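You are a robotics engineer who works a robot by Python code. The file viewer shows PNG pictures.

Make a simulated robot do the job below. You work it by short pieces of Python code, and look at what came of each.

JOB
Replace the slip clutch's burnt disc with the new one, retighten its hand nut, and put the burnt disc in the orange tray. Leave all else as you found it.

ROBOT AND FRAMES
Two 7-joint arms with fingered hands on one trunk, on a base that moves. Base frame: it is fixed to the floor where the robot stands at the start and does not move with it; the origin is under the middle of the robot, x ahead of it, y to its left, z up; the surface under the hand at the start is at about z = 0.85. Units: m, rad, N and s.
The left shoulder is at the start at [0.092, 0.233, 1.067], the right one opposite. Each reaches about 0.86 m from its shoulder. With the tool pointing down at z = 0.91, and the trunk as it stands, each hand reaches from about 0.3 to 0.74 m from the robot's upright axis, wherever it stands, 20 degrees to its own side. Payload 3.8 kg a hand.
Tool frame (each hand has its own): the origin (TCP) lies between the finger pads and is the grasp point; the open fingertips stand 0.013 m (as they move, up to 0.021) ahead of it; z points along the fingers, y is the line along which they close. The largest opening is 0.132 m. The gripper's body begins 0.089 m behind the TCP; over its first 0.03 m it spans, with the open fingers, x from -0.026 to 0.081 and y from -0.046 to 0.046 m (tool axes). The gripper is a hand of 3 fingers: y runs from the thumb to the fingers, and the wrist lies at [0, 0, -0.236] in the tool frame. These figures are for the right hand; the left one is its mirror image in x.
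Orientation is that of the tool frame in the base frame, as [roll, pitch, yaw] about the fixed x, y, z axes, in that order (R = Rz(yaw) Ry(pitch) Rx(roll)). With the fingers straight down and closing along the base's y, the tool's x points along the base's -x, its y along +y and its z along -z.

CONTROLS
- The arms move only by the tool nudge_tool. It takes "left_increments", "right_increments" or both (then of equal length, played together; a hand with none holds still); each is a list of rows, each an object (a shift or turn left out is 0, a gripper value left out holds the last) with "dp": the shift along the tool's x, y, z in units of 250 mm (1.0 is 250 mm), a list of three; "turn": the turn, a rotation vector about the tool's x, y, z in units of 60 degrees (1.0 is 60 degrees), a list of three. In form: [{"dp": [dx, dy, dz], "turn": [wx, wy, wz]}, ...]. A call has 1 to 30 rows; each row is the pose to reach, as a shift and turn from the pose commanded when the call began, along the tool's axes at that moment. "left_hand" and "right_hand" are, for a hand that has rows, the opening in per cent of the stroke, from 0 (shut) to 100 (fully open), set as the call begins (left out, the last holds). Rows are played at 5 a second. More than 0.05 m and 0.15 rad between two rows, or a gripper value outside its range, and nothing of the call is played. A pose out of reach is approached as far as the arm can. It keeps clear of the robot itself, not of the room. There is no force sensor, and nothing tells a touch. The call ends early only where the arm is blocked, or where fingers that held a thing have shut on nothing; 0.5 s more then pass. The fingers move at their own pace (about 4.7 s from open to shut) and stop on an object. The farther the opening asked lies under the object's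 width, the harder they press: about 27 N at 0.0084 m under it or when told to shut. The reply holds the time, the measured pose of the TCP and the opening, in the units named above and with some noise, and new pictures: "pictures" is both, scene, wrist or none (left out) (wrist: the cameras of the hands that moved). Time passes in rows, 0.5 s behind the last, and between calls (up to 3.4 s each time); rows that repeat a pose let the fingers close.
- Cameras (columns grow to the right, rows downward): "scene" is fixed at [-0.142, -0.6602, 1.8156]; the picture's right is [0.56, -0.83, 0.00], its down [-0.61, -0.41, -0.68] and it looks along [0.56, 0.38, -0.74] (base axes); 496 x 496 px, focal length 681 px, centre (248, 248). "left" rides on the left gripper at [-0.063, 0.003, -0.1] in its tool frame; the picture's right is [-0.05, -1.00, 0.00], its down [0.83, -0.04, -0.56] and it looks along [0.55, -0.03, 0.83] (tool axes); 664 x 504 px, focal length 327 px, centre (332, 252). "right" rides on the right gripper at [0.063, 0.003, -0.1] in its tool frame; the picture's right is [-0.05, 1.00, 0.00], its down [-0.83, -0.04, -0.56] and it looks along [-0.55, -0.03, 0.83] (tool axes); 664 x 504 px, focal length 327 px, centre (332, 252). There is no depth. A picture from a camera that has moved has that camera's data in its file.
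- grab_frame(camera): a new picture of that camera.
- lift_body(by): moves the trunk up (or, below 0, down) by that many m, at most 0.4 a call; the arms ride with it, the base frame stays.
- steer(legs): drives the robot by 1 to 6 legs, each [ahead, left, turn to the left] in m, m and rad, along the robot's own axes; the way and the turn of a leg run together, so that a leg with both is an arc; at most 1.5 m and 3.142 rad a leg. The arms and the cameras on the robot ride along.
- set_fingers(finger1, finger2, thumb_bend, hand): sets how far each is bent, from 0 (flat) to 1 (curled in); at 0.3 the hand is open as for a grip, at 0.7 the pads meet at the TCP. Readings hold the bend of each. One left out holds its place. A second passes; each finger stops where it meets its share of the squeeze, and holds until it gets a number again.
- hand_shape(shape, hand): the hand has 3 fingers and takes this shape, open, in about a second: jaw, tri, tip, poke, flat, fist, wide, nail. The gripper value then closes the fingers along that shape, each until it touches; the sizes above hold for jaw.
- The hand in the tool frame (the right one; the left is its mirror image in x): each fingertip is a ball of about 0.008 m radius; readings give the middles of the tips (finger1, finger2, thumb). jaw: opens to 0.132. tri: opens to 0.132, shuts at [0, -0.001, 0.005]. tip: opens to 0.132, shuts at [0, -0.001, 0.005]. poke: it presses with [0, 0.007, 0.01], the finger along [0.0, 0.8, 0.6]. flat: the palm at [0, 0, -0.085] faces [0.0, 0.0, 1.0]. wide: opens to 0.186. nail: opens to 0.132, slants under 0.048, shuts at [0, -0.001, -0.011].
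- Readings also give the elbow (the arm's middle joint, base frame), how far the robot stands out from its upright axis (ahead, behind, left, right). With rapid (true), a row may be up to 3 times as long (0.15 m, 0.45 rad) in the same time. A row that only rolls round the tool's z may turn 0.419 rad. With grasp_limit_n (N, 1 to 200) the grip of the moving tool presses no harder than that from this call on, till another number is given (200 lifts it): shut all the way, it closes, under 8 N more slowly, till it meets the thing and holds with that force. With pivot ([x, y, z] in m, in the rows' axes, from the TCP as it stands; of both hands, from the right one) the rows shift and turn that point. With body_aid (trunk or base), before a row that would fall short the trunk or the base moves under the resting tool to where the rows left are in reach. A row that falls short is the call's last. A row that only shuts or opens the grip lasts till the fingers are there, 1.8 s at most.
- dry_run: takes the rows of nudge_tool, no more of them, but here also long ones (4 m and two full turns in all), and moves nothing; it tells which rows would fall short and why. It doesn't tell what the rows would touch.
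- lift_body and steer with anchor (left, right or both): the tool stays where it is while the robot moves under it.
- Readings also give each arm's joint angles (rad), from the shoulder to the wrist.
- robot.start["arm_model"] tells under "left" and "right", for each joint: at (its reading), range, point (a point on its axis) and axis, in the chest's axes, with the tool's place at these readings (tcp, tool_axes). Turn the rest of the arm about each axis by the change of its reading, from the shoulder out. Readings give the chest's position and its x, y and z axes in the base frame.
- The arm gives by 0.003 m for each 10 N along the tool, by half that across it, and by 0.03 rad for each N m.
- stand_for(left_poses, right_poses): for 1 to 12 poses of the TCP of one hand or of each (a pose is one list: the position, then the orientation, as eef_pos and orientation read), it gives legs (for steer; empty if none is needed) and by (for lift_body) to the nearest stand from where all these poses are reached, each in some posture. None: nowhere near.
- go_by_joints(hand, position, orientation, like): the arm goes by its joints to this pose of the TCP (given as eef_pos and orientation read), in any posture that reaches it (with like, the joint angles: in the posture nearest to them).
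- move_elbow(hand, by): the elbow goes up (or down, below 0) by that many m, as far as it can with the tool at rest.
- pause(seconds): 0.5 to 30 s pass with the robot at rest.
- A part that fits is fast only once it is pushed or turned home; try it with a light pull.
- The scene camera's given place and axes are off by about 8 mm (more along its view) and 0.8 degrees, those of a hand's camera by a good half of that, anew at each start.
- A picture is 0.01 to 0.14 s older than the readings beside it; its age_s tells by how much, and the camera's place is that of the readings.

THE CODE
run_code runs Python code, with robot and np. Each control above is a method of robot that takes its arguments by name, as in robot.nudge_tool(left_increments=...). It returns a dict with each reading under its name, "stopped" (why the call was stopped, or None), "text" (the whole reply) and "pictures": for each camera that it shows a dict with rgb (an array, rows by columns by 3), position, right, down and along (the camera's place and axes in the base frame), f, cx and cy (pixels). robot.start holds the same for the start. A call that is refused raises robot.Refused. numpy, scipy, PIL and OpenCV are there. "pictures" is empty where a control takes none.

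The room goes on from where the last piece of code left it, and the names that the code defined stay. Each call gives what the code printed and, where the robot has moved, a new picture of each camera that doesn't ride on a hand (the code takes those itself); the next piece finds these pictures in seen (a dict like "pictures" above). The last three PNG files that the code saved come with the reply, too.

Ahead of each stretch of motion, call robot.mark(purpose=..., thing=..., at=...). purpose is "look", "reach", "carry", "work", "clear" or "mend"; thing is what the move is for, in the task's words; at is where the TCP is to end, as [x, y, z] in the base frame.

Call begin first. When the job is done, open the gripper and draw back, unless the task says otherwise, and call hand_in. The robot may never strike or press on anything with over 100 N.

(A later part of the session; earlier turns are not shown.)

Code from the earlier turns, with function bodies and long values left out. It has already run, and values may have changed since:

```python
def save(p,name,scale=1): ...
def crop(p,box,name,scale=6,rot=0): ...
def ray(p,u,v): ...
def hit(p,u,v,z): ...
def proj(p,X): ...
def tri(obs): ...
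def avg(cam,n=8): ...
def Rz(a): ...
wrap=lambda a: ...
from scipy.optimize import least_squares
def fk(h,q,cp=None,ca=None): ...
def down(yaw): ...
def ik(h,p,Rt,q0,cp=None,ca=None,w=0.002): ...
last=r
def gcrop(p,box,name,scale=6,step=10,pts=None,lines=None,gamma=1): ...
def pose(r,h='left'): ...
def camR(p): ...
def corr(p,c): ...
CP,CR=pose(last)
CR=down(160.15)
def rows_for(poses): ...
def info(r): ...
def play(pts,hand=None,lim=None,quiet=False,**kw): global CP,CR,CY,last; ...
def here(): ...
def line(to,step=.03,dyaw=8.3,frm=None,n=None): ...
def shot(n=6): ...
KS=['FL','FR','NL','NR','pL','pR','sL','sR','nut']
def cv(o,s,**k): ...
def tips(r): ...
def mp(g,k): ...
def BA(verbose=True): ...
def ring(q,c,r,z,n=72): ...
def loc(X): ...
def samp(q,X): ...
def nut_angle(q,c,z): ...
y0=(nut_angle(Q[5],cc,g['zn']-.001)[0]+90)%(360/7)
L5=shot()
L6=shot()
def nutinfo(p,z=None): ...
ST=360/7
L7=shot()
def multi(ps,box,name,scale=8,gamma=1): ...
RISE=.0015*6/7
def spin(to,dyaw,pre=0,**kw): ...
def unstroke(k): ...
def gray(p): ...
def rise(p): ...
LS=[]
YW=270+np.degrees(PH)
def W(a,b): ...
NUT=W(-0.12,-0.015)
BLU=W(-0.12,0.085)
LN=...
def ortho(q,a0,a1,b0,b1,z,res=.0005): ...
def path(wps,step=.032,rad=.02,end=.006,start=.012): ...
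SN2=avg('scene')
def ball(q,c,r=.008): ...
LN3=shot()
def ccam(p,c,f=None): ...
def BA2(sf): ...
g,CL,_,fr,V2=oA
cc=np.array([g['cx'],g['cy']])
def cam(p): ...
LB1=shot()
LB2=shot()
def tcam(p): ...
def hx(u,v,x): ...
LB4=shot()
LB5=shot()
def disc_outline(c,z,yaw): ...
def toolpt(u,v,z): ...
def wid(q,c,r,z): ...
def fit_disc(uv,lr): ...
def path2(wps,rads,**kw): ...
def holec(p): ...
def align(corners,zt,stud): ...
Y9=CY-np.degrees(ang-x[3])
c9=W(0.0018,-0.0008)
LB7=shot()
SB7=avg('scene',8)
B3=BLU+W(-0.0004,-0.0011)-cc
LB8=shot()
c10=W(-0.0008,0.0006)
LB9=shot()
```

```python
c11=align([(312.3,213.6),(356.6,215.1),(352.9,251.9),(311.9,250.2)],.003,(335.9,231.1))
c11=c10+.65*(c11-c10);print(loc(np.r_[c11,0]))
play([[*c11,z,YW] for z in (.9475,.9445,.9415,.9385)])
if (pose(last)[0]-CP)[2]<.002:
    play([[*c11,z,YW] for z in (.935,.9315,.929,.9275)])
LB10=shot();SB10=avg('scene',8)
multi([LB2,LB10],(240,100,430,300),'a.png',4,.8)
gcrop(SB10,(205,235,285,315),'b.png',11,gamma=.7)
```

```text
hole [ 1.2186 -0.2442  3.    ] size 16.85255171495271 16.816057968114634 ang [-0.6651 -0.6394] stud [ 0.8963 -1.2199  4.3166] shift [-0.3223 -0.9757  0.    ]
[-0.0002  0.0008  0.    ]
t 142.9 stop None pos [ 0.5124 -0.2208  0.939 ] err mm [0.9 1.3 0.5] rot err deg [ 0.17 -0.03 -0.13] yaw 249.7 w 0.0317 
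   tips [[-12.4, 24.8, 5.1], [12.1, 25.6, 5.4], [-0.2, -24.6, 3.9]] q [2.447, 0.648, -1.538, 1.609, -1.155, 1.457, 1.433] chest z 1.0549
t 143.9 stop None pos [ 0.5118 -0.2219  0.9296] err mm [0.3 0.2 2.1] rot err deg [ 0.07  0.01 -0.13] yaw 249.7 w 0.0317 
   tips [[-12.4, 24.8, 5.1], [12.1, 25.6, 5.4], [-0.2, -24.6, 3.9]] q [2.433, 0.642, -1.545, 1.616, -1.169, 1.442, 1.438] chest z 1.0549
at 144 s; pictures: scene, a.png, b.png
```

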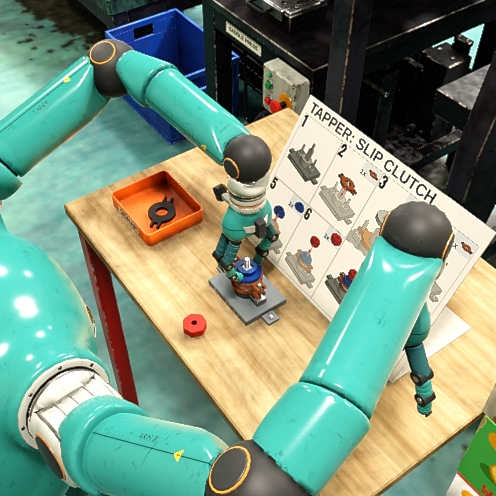

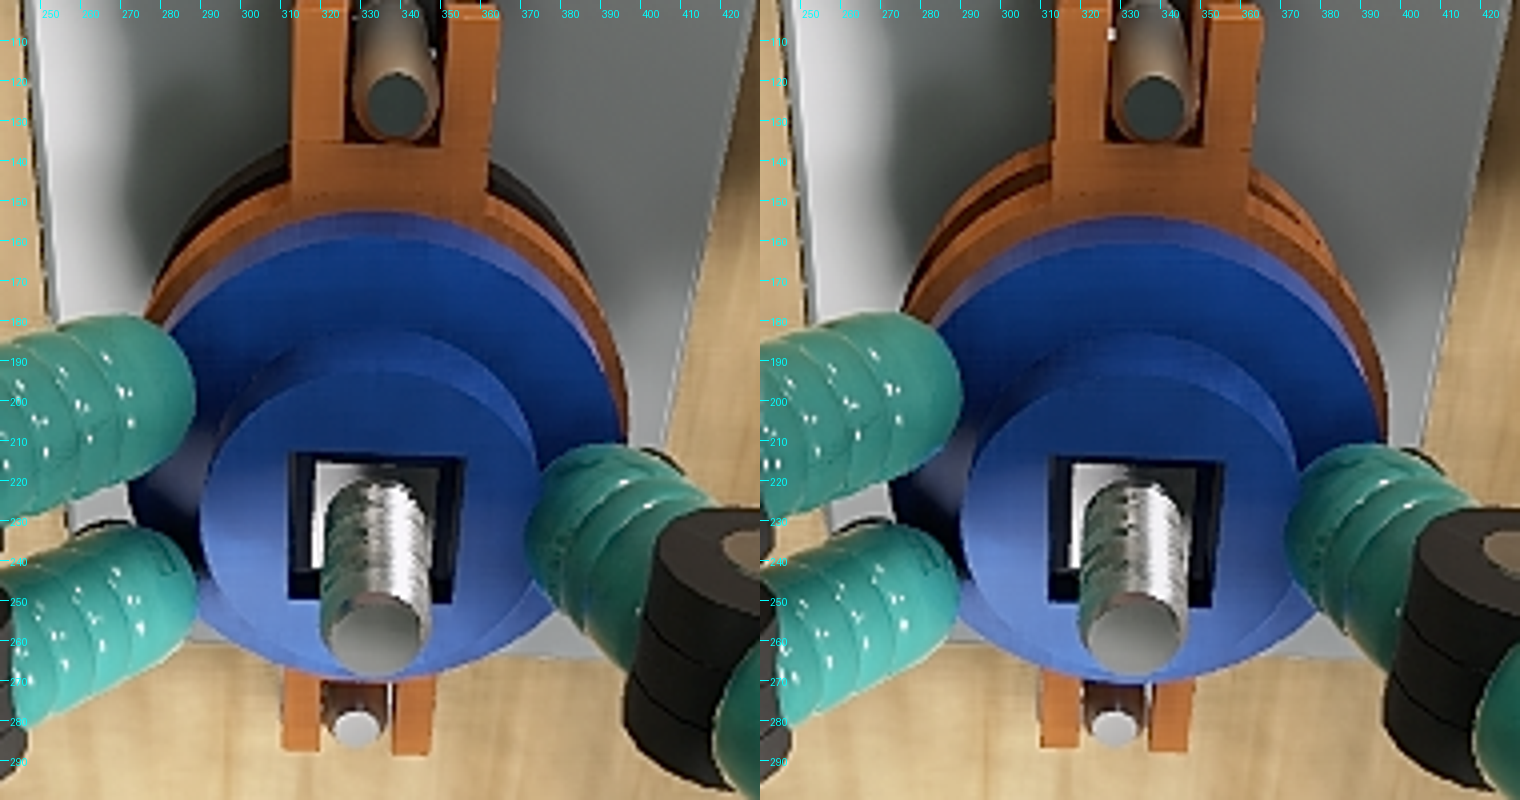

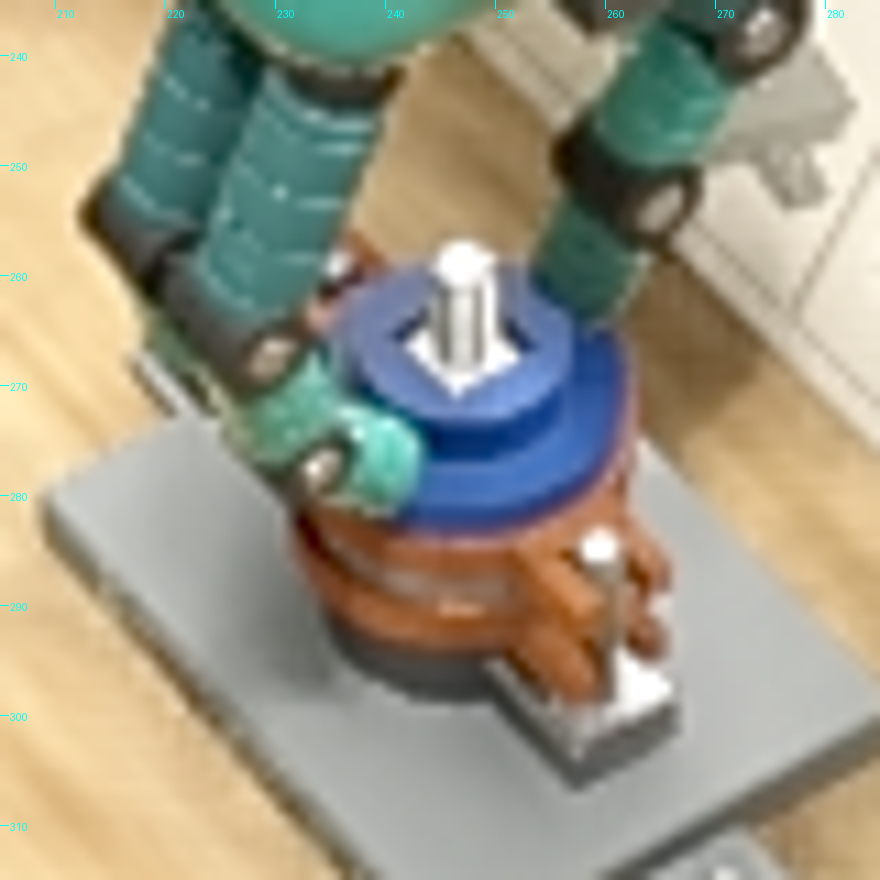

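```python
robot.mark(purpose='clear',thing='blue pressure cap',at=[*c11,0.965])
play([[*c11,0.9295,YW]]*3,hand=42)
robot.mark(purpose='reach',thing='hand nut',at=[*NUT,0.8665])
play(path([[*c11,0.985,YW],[*NUT,0.97,YW],[*NUT,0.8668,YW]],rad=.025,end=.004))
LN4=shot();SN4=avg('scene',8)
multi([LN3,LN4],(240,120,430,300),'a.png',4,.8)
multi([SN2,SN4],(215,245,280,315),'b.png',11,.7)
```

```text
t 144.8 stop None pos [ 0.5122 -0.2229  0.9303] err mm [ 0.7 -0.8  0.8] rot err deg [ 0.17 -0.03 -0.13] yaw 249.7 w 0.0567 
   tips [[-12.1, 36.2, 4.9], [11.6, 36.2, 4.6], [0.1, -37.2, 4.2]] q [2.433, 0.642, -1.545, 1.614, -1.168, 1.443, 1.438] chest z 1.0549
t 147.4 stop None pos [ 0.3949 -0.1946  0.8663] err mm [ 1.4  0.1 -0.5] rot err deg [ 0.17 -0.03 -0.13] yaw 249.7 w 0.0563 
   tips [[-12.1, 36.2, 4.9], [11.6, 36.2, 4.6], [0.1, -37.2, 4.2]] q [2.443, 0.565, -1.59, 1.993, -1.265, 1.243, 1.861] chest z 1.0557
at 147 s; pictures: scene, a.png, b.png
```

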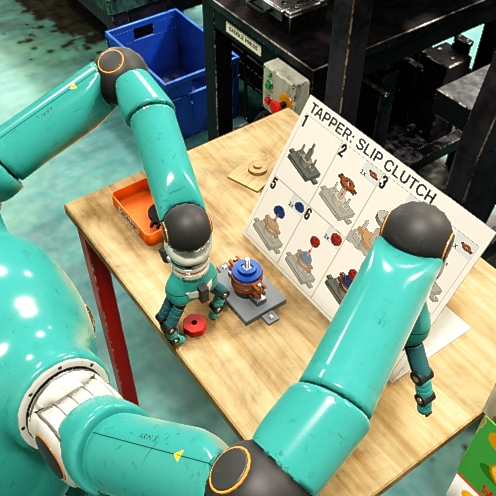

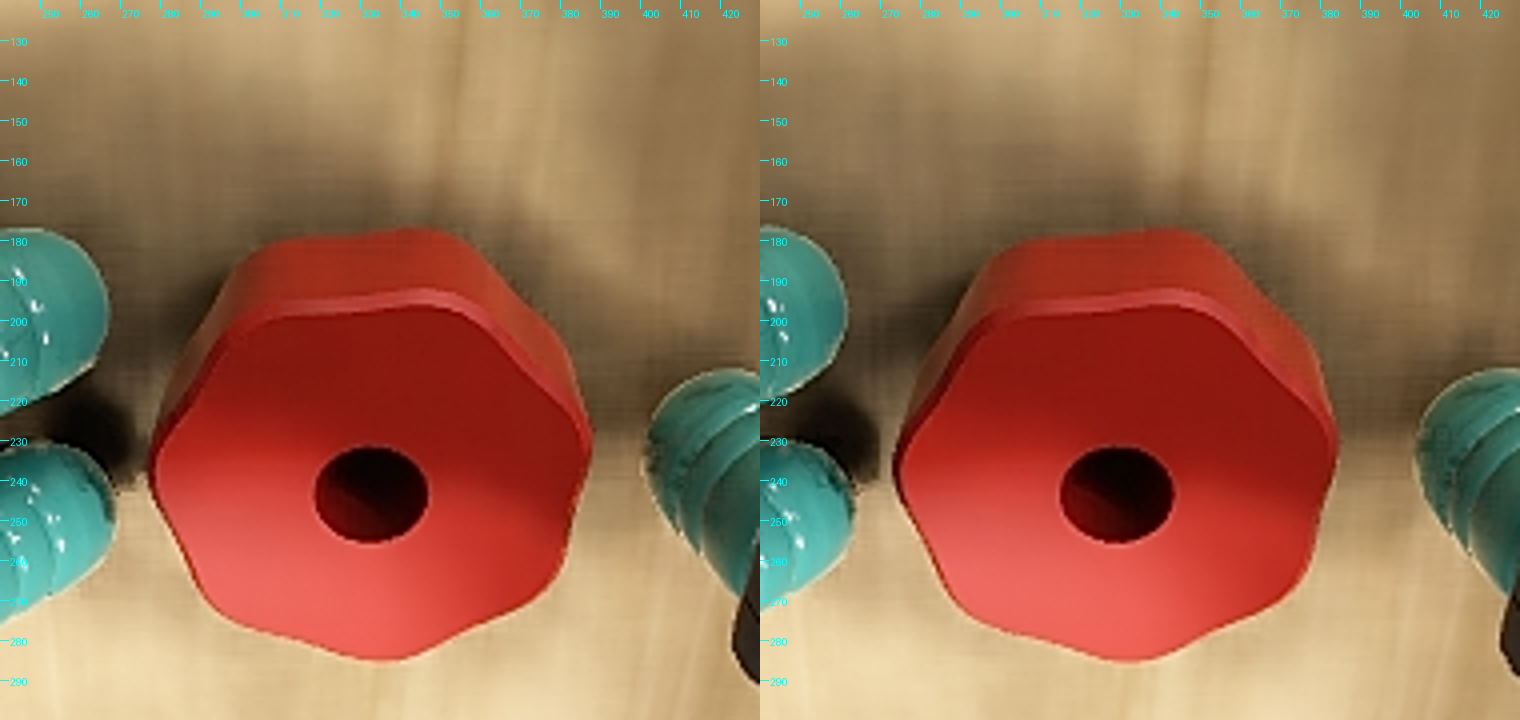

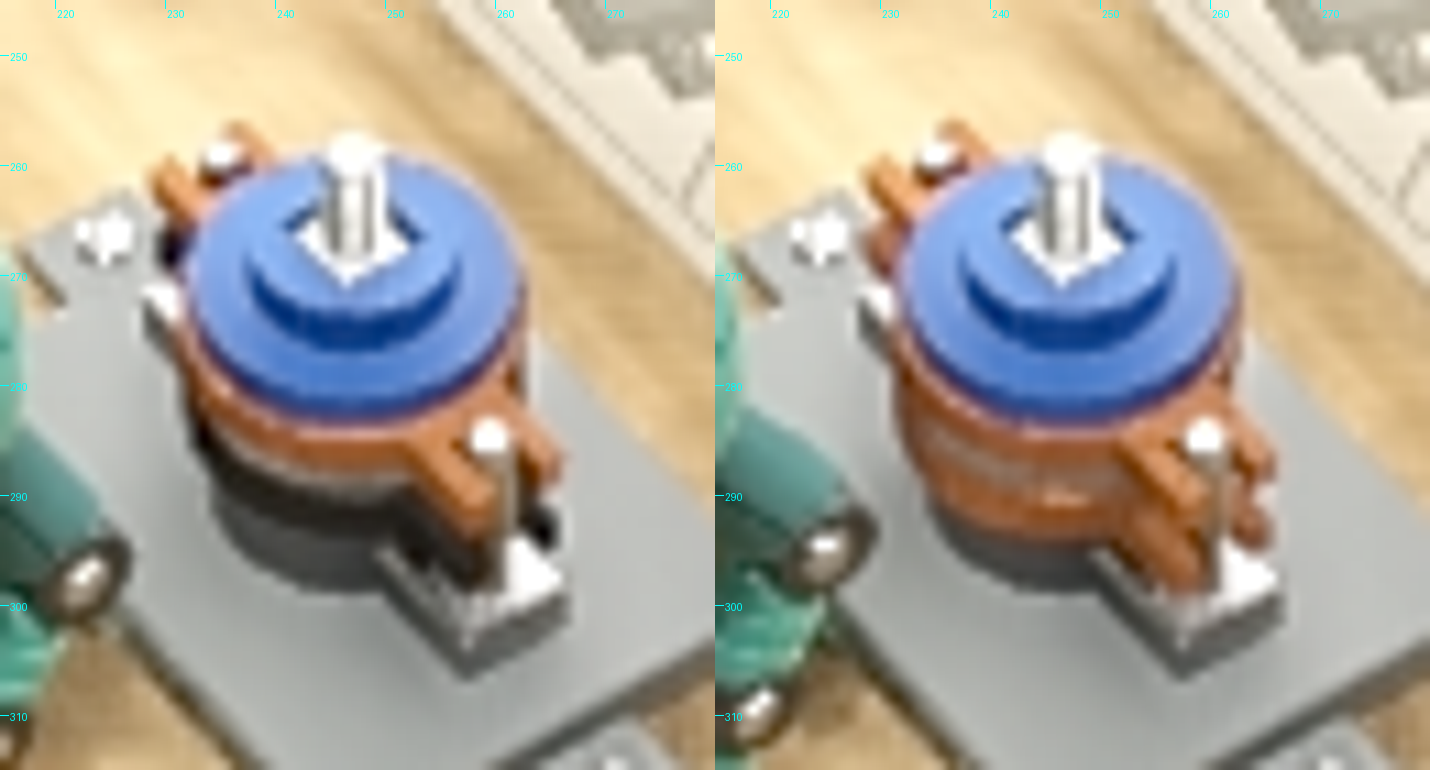

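```python
N2=NUT+W(-0.0007,-0.0004)-cc
play([[*N2,0.8668,YW]]*4,hand=0,lim=200)
assert .03<last['left_width']<.04
Y1=y0+6*ST
cn=np.array([0.5114,-0.2224])
robot.mark(purpose='carry',thing='hand nut',at=[*cn,0.949])
play(path([[*N2,0.975,YW+20],[*cn,0.998,Y1],[*cn,0.967,Y1]],rad=.025,end=.004,start=.008))
LN5=shot()
gcrop(LN5,(200,40,470,320),'a.png',4,gamma=.8,pts=[proj(cam(LN5),mp(g,k)) for k in KS+['stud']])
gcrop(LN,(200,40,470,320),'b.png',4,gamma=.8,pts=[proj(cam(LN),mp(g,k)) for k in KS+['stud']])
```

```text
t 149.4 stop None pos [ 0.3934 -0.1948  0.8669] err mm [ 0.7 -0.   0.1] rot err deg [ 0.17 -0.03 -0.13] yaw 249.7 w 0.0338 
   tips [[-11.9, 23.9, 4.9], [12.0, 23.9, 5.6], [-0.3, -24.8, 3.7]] q [2.445, 0.564, -1.588, 1.993, -1.264, 1.243, 1.862] chest z 1.0557
t 152.5 stop None pos [ 0.5127 -0.223   0.9679] err mm [ 1.3 -0.6  0.9] rot err deg [-0.17 -0.1   0.16] yaw 327.3 w 0.0338 
   tips [[-11.9, 23.9, 4.9], [12.0, 23.9, 5.6], [-0.3, -24.8, 3.7]] q [2.641, 0.642, -1.735, 1.569, -0.956, 1.361, 2.683] chest z 1.0552
at 153 s; pictures: scene, a.png, b.png
```

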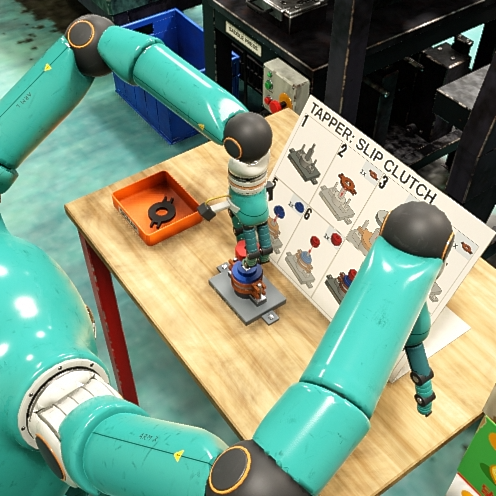

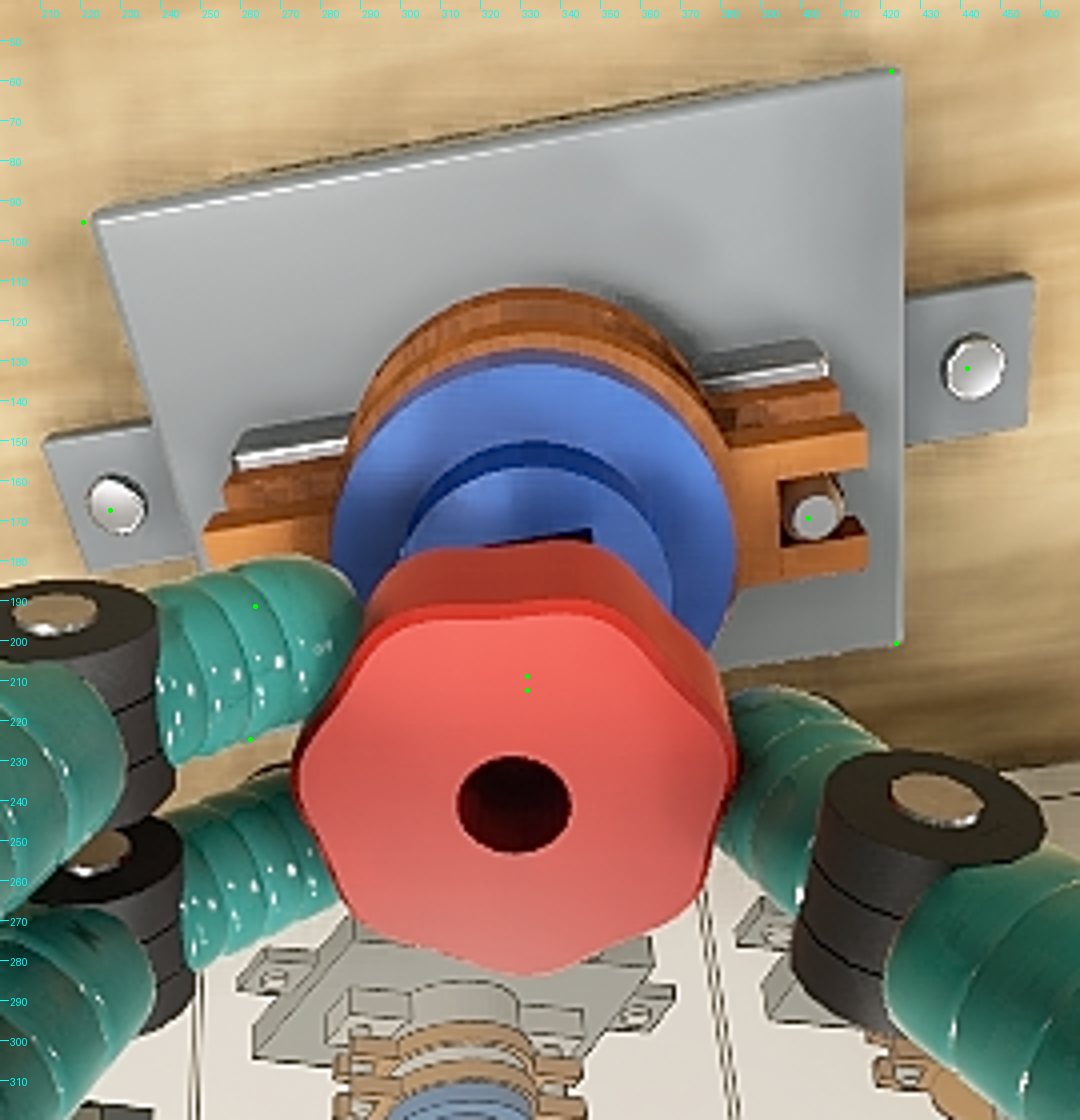

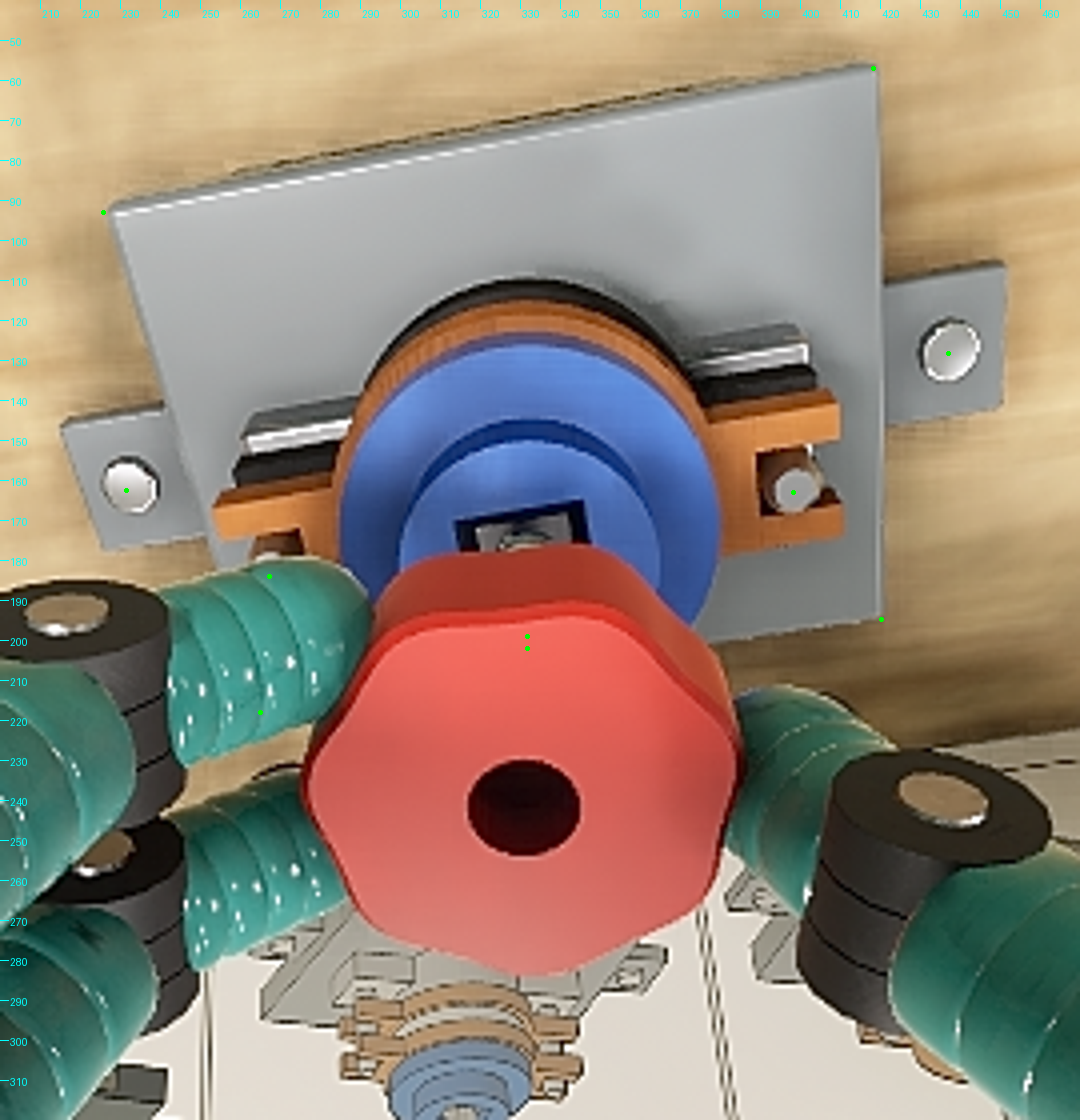

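```python
def axis_in_tool(p,obs):
    q=cam(p);ds=[(hit(q,*uv,mp(g,k)[2])-mp(g,k))[:2] for k,uv in obs.items()];print('seen-model mm',np.array(ds)*1e3)
    return down(p['cmd'][3]).T@np.r_[cc+np.mean(ds,0)-p['cmd'][:2],0]
a_=axis_in_tool(LN,cv((200,40),4,pL=(796,488),sL=(950,350),sR=(130,486)));n_=toolpt(200+524/4,40+807/4,-.0055);print('at removal',a_*1e3,n_*1e3)
a_=axis_in_tool(L7,cv((170,20),3.5,sL=(990,424),sR=(167,556),pL=(843,582)));n_=toolpt(331.2,240,-.005);print('on thread',a_*1e3,n_*1e3)
ax=axis_in_tool(LN5,cv((200,40),4,pL=(817,515),sL=(974,368),sR=(117,507)));no=toolpt(200+514/4,40+805/4,-.0055);print(ax*1e3,no*1e3)
no[2]=0
d=ax-no;cn2=(CP+CR@d)[:2];print(cn2)
play([[*cn2,.9665,Y1],[*cn2,.9645,Y1]])
LN6=shot()
gcrop(LN6,(200,40,470,320),'a.png',4,gamma=.8,pts=[proj(cam(LN6),mp(g,k)) for k in KS+['stud']])
```

```text
seen-model mm [[-0.4019  0.5556]
 [-0.353   0.3593]
 [-0.353   1.0001]]
at removal [-0.2227  0.066   0.    ] [-0.1391  0.7893 -5.5   ]
seen-model mm [[ 0.3881  0.71  ]
 [-0.5464 -0.6773]
 [ 0.5558  0.2499]]
on thread [0.4934 0.2534 0.    ] [-0.5967  0.7401 -5.    ]
seen-model mm [[0.0777 1.2119]
 [0.516  0.9536]
 [0.0979 1.3766]]
[-0.2361 -0.6915 -0.    ] [-0.3062  1.7271 -5.5   ]
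[ 0.5128 -0.2204]
t 153.2 stop None pos [ 0.5141 -0.2209  0.9658] err mm [ 1.3 -0.5  1.3] rot err deg [-0.22 -0.06  0.05] yaw 327.3 w 0.0338 
   tips [[-11.9, 23.9, 4.9], [12.0, 23.9, 5.6], [-0.3, -24.8, 3.7]] q [2.637, 0.649, -1.737, 1.578, -0.962, 1.354, 2.681] chest z 1.0552
at 153 s; pictures: scene, a.png
```

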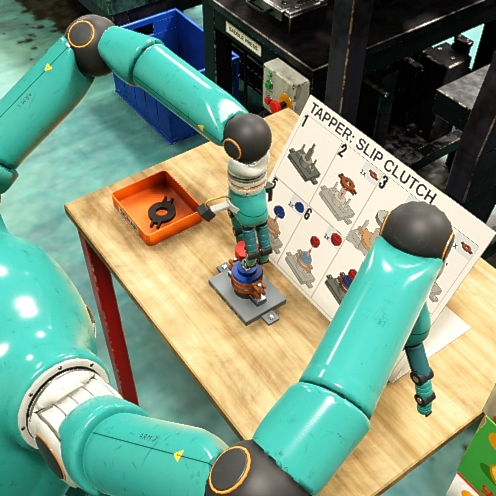

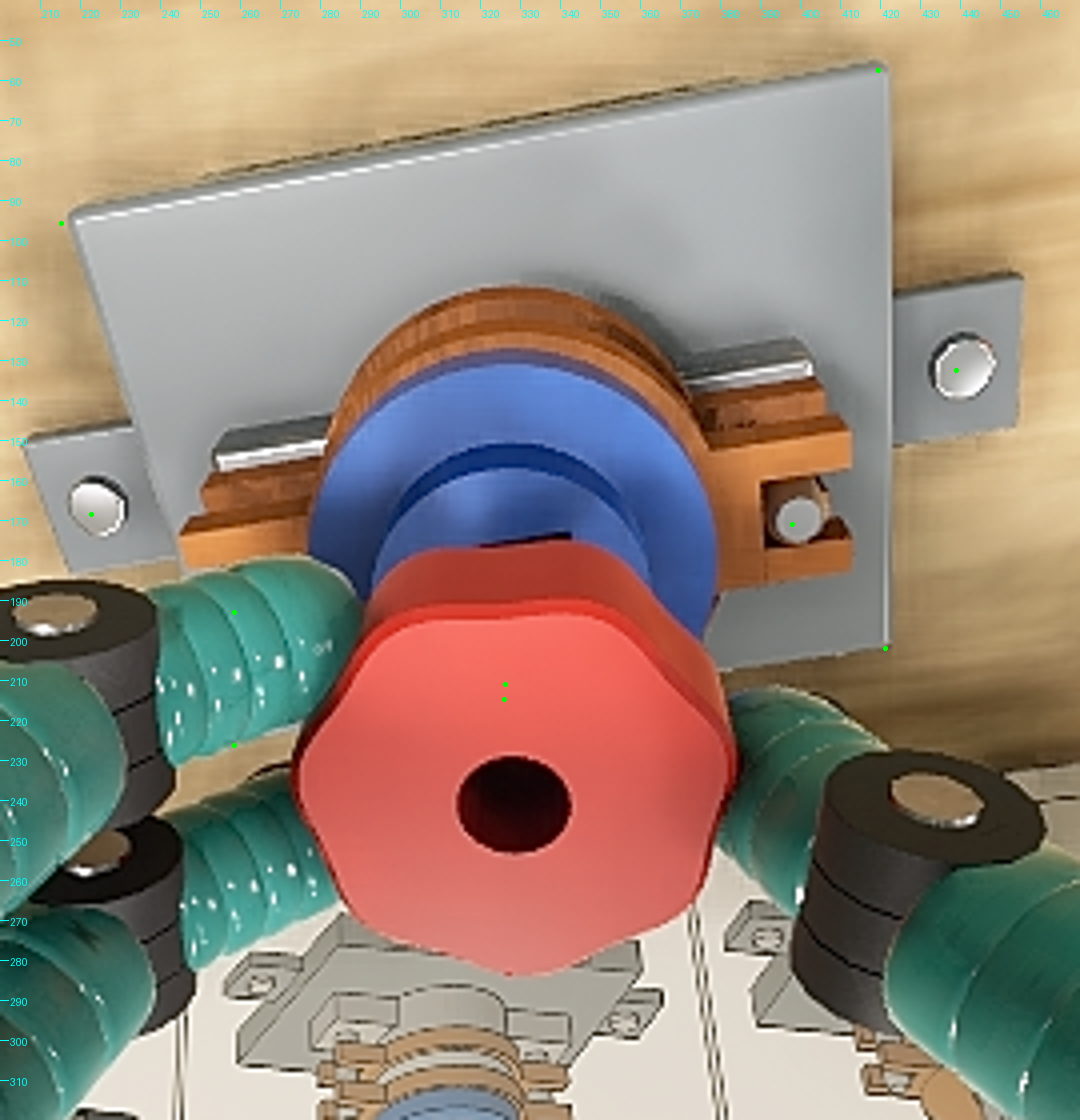

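```python
ax=axis_in_tool(LN6,cv((200,40),4,pL=(799,519),sL=(963,366),sR=(98,507)));print(ax*1e3,no*1e3)
cn3=(CP+CR@((ax-no)*.5))[:2]
play([[*cn3,z,Y1] for z in (.962,.9595,.957)])
if (pose(last)[0]-CP)[2]<.0025:
    play([[*cn3,z,Y1] for z in (.954,.951,.949,.9475)])
LN7=shot();print(rise(LN7))
multi([LS[-1],LN7],(250,100,440,300),'a.png',4,.8)
```

```text
seen-model mm [[-0.2535  0.9503]
 [-0.215   1.1044]
 [-0.4784  1.7128]]
[-0.8066  1.9585  0.    ] [-0.3062  1.7271  0.    ]
t 154.2 stop None pos [ 0.5122 -0.2218  0.9567] err mm [-0.3 -1.4 -0.3] rot err deg [-0.25 -0.11  0.05] yaw 327.3 w 0.0338 
   tips [[-11.9, 23.9, 4.9], [12.0, 23.9, 5.6], [-0.3, -24.8, 3.7]] q [2.628, 0.649, -1.742, 1.593, -0.972, 1.337, 2.691] chest z 1.0552
t 155.4 stop None pos [ 0.513  -0.2224  0.9471] err mm [ 0.5 -2.  -0.4] rot err deg [-0.35 -0.05 -0.06] yaw 327.3 w 0.0342 
   tips [[-11.9, 23.9, 4.9], [12.0, 23.9, 5.6], [-0.3, -24.8, 3.7]] q [2.618, 0.644, -1.749, 1.602, -0.984, 1.318, 2.698] chest z 1.0552
[-0.13  0.99  3.64]
at 155 s; pictures: scene, a.png
```

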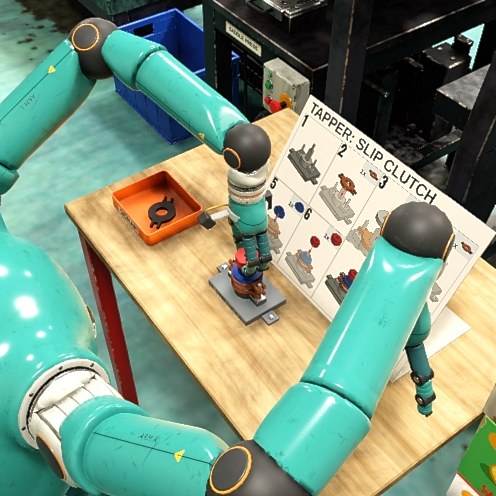

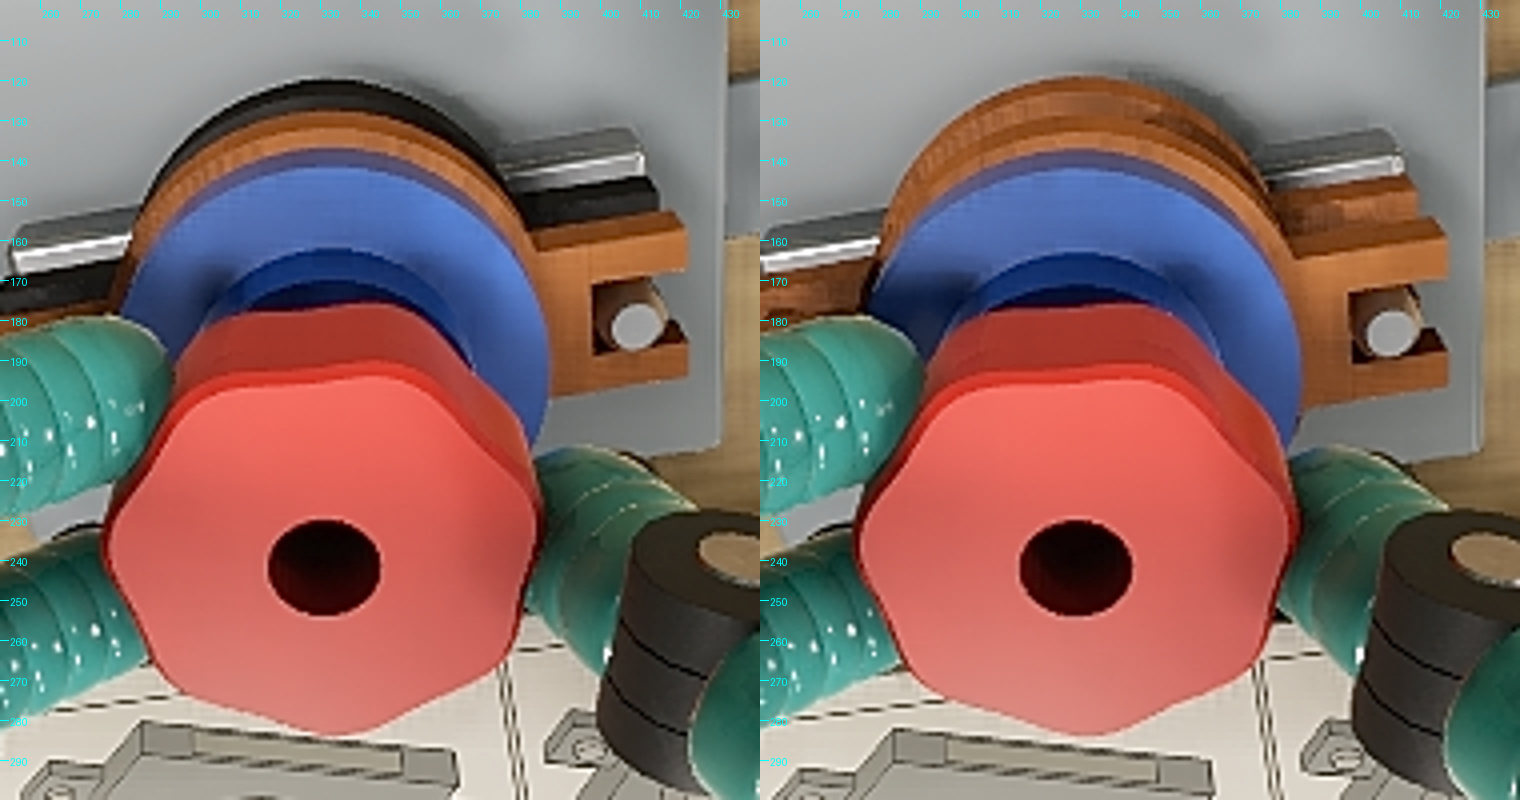

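```python
A0=(CP+CR@no)[:2];A1=np.array([0.5112,-0.2223]);print(A0)
robot.mark(purpose='work',thing='hand nut',at=[*A1,0.9455])
pts=[];n=18
for i in range(1,n+1):
    t=i/n;y=Y1+(y0-Y1)*t;pts.append([*(A0+(A1-A0)*t-(down(y)@no)[:2]),0.9467-RISE*t,y])
try: play(pts)
except robot.Refused as e: print(e)
T1=shot()
multi([L5,T1],(250,100,440,300),'a.png',4,.7)
```

```text
[ 0.5113 -0.2217]
t 159.4 stop None pos [ 0.5114 -0.2218  0.9465] err mm [ 0.5 -1.2  1.1] rot err deg [-0.39 -0.01 -0.04] yaw 18.8 w 0.0342 
   tips [[-11.9, 23.9, 4.9], [12.0, 23.9, 5.6], [-0.3, -24.8, 3.7]] q [2.201, 0.599, -1.169, 1.607, -1.384, 1.733, -2.515] chest z 1.0552
at 159 s; pictures: scene, a.png
```

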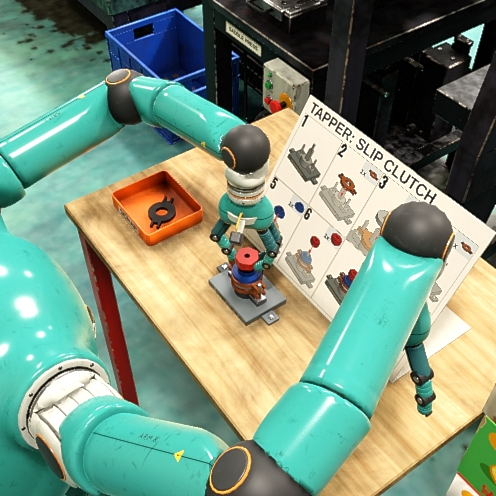

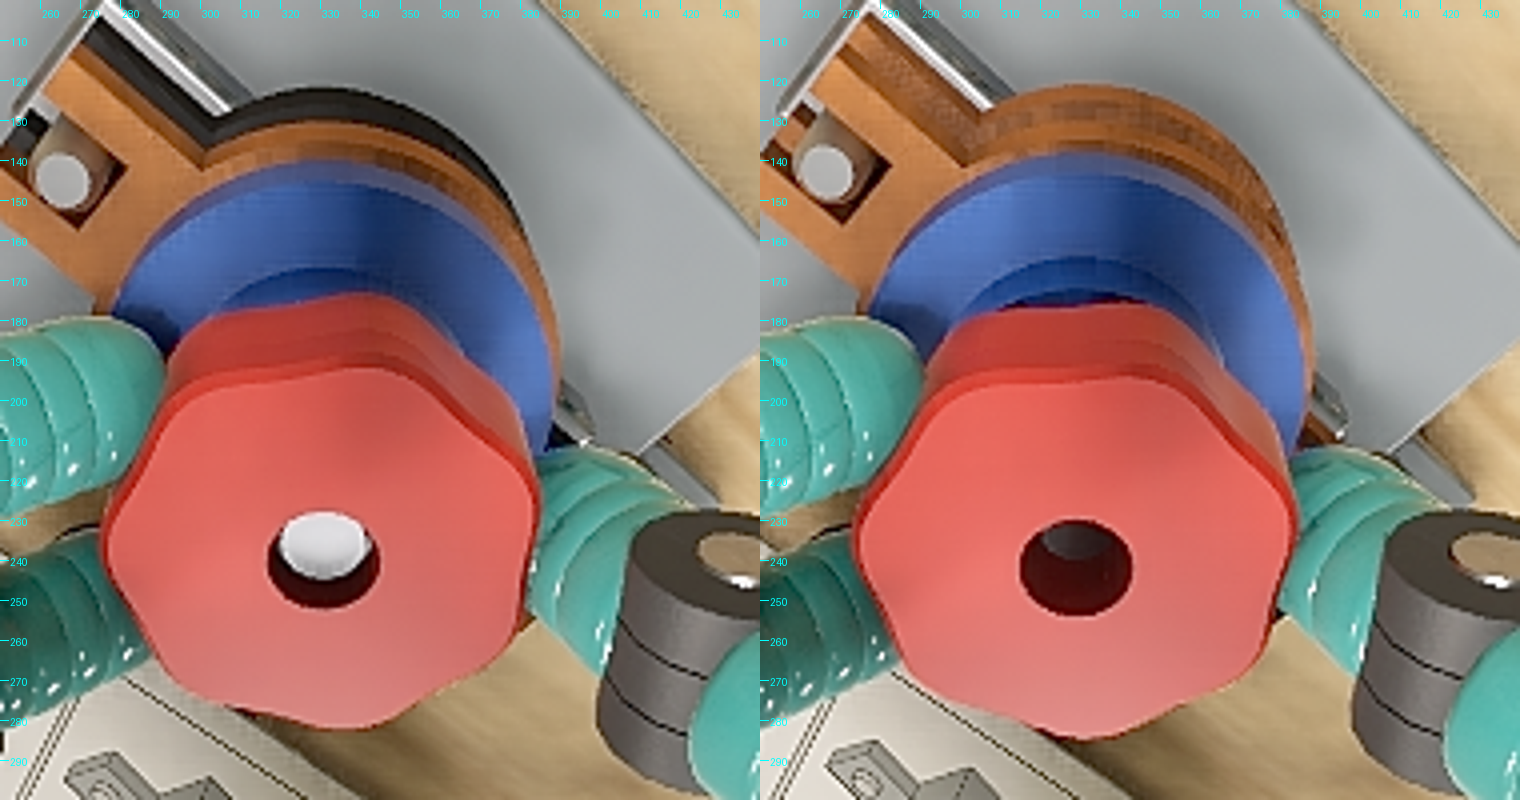

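```python
def regrip(h):
    z=0.943+h
    robot.mark(purpose='reach',thing='hand nut',at=[*A1,z])
    spin([*A1,z,Y1],22,pre=1,hand=41)
def stroke(h):
    regrip(h);p0=shot()
    robot.mark(purpose='work',thing='hand nut',at=[*A1,0.943+h-RISE])
    spin([*A1,0.943+h-RISE,y0],18,pre=1,hand=0)
    return p0,shot()
T2a,T2=stroke(.0047)
T3a,T3=stroke(.0047-RISE)
multi([L5,T2,T3],(305,215,355,265),'b.png',10,.6)
multi([T3a,T3],(250,100,440,300),'a.png',4,.7)
```

```text
t 163.9 stop None pos [ 0.511  -0.2224  0.948 ] err mm [-0.2 -0.1  0.3] rot err deg [0.   0.07 0.05] yaw 327.3 w 0.0544 
   tips [[-12.1, 35.2, 4.1], [11.9, 35.3, 5.4], [-0.1, -35.5, 2.7]] q [2.606, 0.641, -1.731, 1.597, -0.997, 1.337, 2.709] chest z 1.0542
t 169.2 stop None pos [ 0.5102 -0.2233  0.9459] err mm [-1.  -1.  -0.5] rot err deg [-0.32  0.31 -0.1 ] yaw 18.8 w 0.0325 
   tips [[-12.7, 23.3, 4.9], [12.4, 24.0, 5.6], [0.3, -25.0, 4.1]] q [2.189, 0.592, -1.162, 1.604, -1.393, 1.737, -2.515] chest z 1.0562
t 173.7 stop None pos [ 0.5121 -0.223   0.9476] err mm [ 0.9 -0.7  1.2] rot err deg [ 0.14  0.05 -0.01] yaw 327.3 w 0.0542 
   tips [[-11.8, 35.1, 4.4], [11.8, 34.9, 5.4], [-0.2, -36.6, 4.1]] q [2.597, 0.639, -1.724, 1.599, -1.004, 1.339, 2.712] chest z 1.0552
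t 179.3 stop None pos [ 0.5108 -0.2223  0.9451] err mm [-0.4  0.  -0. ] rot err deg [-0.2   0.11  0.07] yaw 18.8 w 0.0337 
   tips [[-11.4, 23.6, 5.0], [12.4, 22.5, 5.0], [0.4, -25.3, 2.3]] q [2.192, 0.588, -1.164, 1.6, -1.391, 1.74, -2.512] chest z 1.0563
at 179 s; pictures: scene, b.png, a.png
```

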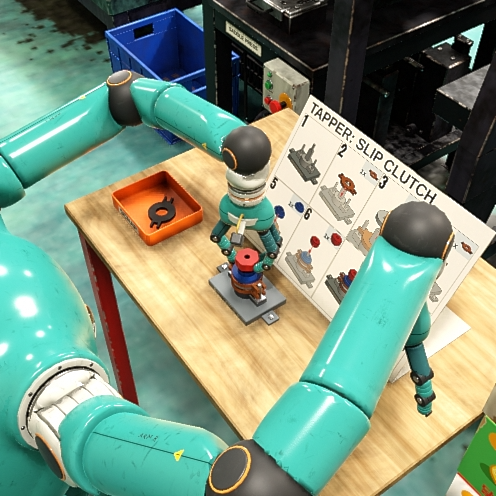

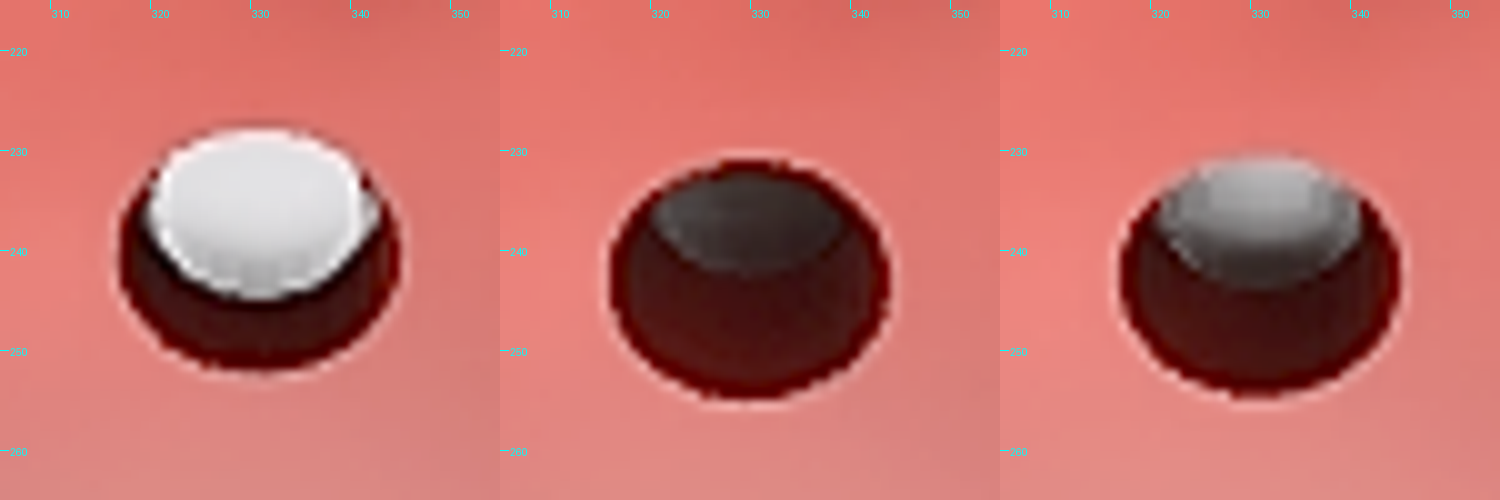

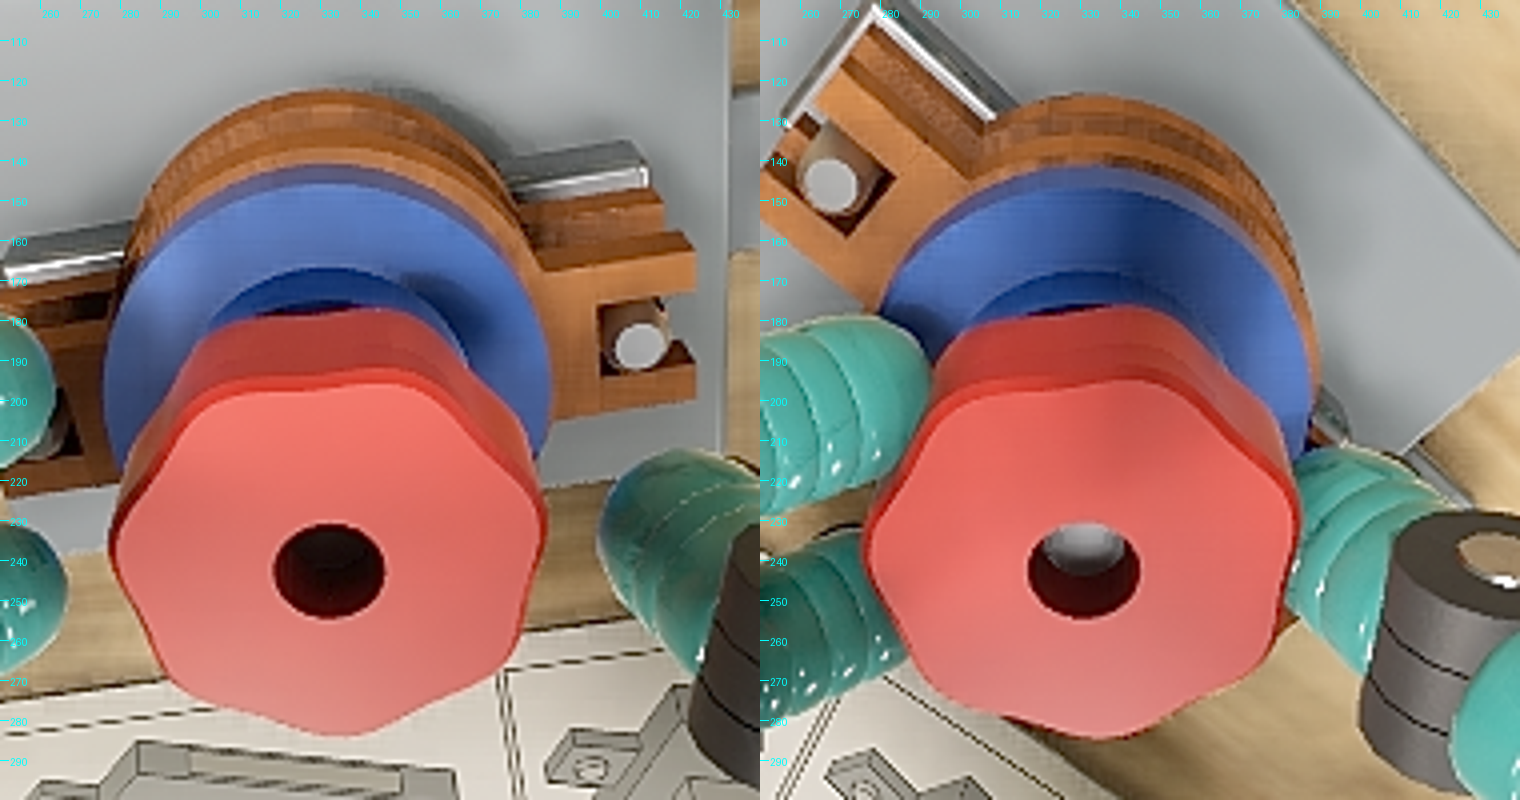

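```python
def lag(p):
    q=tcam(p);a=np.radians(np.arange(-85,86,2));rr=np.arange(.012,.028,.0001)
    X=np.stack([np.outer(np.cos(a),rr),.0008+np.outer(np.sin(a),rr),-.0045+np.zeros((len(a),len(rr)))],-1)
    s=samp(q,X);m=(s[...,0]>1.45*s[...,1])&((s[...,1]-s[...,2])<.25*(s[...,0]-s[...,2]))
    e=rr[np.argmin(m,1)];A=np.stack([1+0*a,np.cos(a),np.sin(a),np.cos(7*a),np.sin(7*a)],1)
    x=least_squares(lambda x:A@x-e,np.r_[.021,0,0,0,0],loss='soft_l1',f_scale=.0002,x_scale=.001).x
    return round(-np.degrees(np.arctan2(x[4],x[3]))/7,1),np.round(x[:3]*1e3,1),round(np.hypot(x[3],x[4])*1e3,2)
T4a,T4=stroke(.0047-2*RISE+.0003)
for p in [L5,L6,L7,T1,T2,T3,T4]: print(lag(p))
if abs(lag(T4)[0]-lag(T3)[0])<3:
    regrip(.0012)
    robot.mark(purpose='work',thing='hand nut',at=[*A1,0.9433])
    spin([*A1,0.9435,Y1-170],17,pre=1,hand=0)
    T5=shot();print(lag(T5))
    multi([L5,T4,T5],(305,215,355,265),'b.png',10,.6)
    multi([T4,T5],(250,100,440,300),'a.png',4,.7)
```

```text
t 184.4 stop None pos [ 0.5109 -0.2221  0.9454] err mm [-0.3  0.2 -0. ] rot err deg [ 0.2  -0.06 -0.06] yaw 327.3 w 0.0534 
   tips [[-12.3, 34.9, 6.1], [11.3, 33.7, 5.4], [0.2, -36.0, 4.1]] q [2.592, 0.637, -1.719, 1.599, -1.009, 1.342, 2.716] chest z 1.0559
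t 189.9 stop None pos [ 0.5099 -0.2239  0.9436] err mm [-1.3 -1.6 -0.5] rot err deg [-0.34  0.01 -0.44] yaw 18.8 w 0.0335 
   tips [[-12.2, 23.6, 5.8], [11.5, 23.8, 5.1], [-0.4, -24.9, 2.5]] q [2.199, 0.592, -1.176, 1.604, -1.388, 1.728, -2.517] chest z 1.0544
(np.float64(12.9), array([20.1, -0.4,  0.2]), np.float64(0.62))
(np.float64(11.3), array([20.2, -0.8, -0.1]), np.float64(0.67))
(np.float64(10.8), array([20.2, -0.9, -0.1]), np.float64(0.72))
(np.float64(5.7), array([20.4,  0.4,  0.8]), np.float64(0.71))
(np.float64(7.3), array([20.2,  0.9,  0.5]), np.float64(0.65))
(np.float64(10.8), array([20. ,  0.8,  0.1]), np.float64(0.62))
(np.float64(10.5), array([20.1,  1.9, -0.3]), np.float64(0.6))
t 194.4 stop None pos [ 0.512  -0.2226  0.9449] err mm [ 0.8 -0.3  0.7] rot err deg [0.19 0.02 0.05] yaw 327.3 w 0.0539 
   tips [[-11.5, 35.0, 5.7], [12.3, 35.0, 4.9], [0.3, -36.5, 4.2]] q [2.583, 0.639, -1.709, 1.597, -1.018, 1.349, 2.719] chest z 1.054
t 198.3 stop None pos [ 0.5121 -0.2237  0.9432] err mm [ 0.9 -1.4 -0.3] rot err deg [-0.22  0.15 -0.3 ] yaw 157.3 w 0.0322 
   tips [[-11.7, 21.9, 5.0], [12.0, 22.9, 5.0], [0.1, -24.9, 3.9]] q [2.316, 0.628, -1.344, 1.599, -1.274, 1.6, -0.138] chest z 1.0549
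(np.float64(11.3), array([19.9, -0.3, -0.6]), np.float64(0.69))
at 198 s; pictures: scene, b.png, a.png
```

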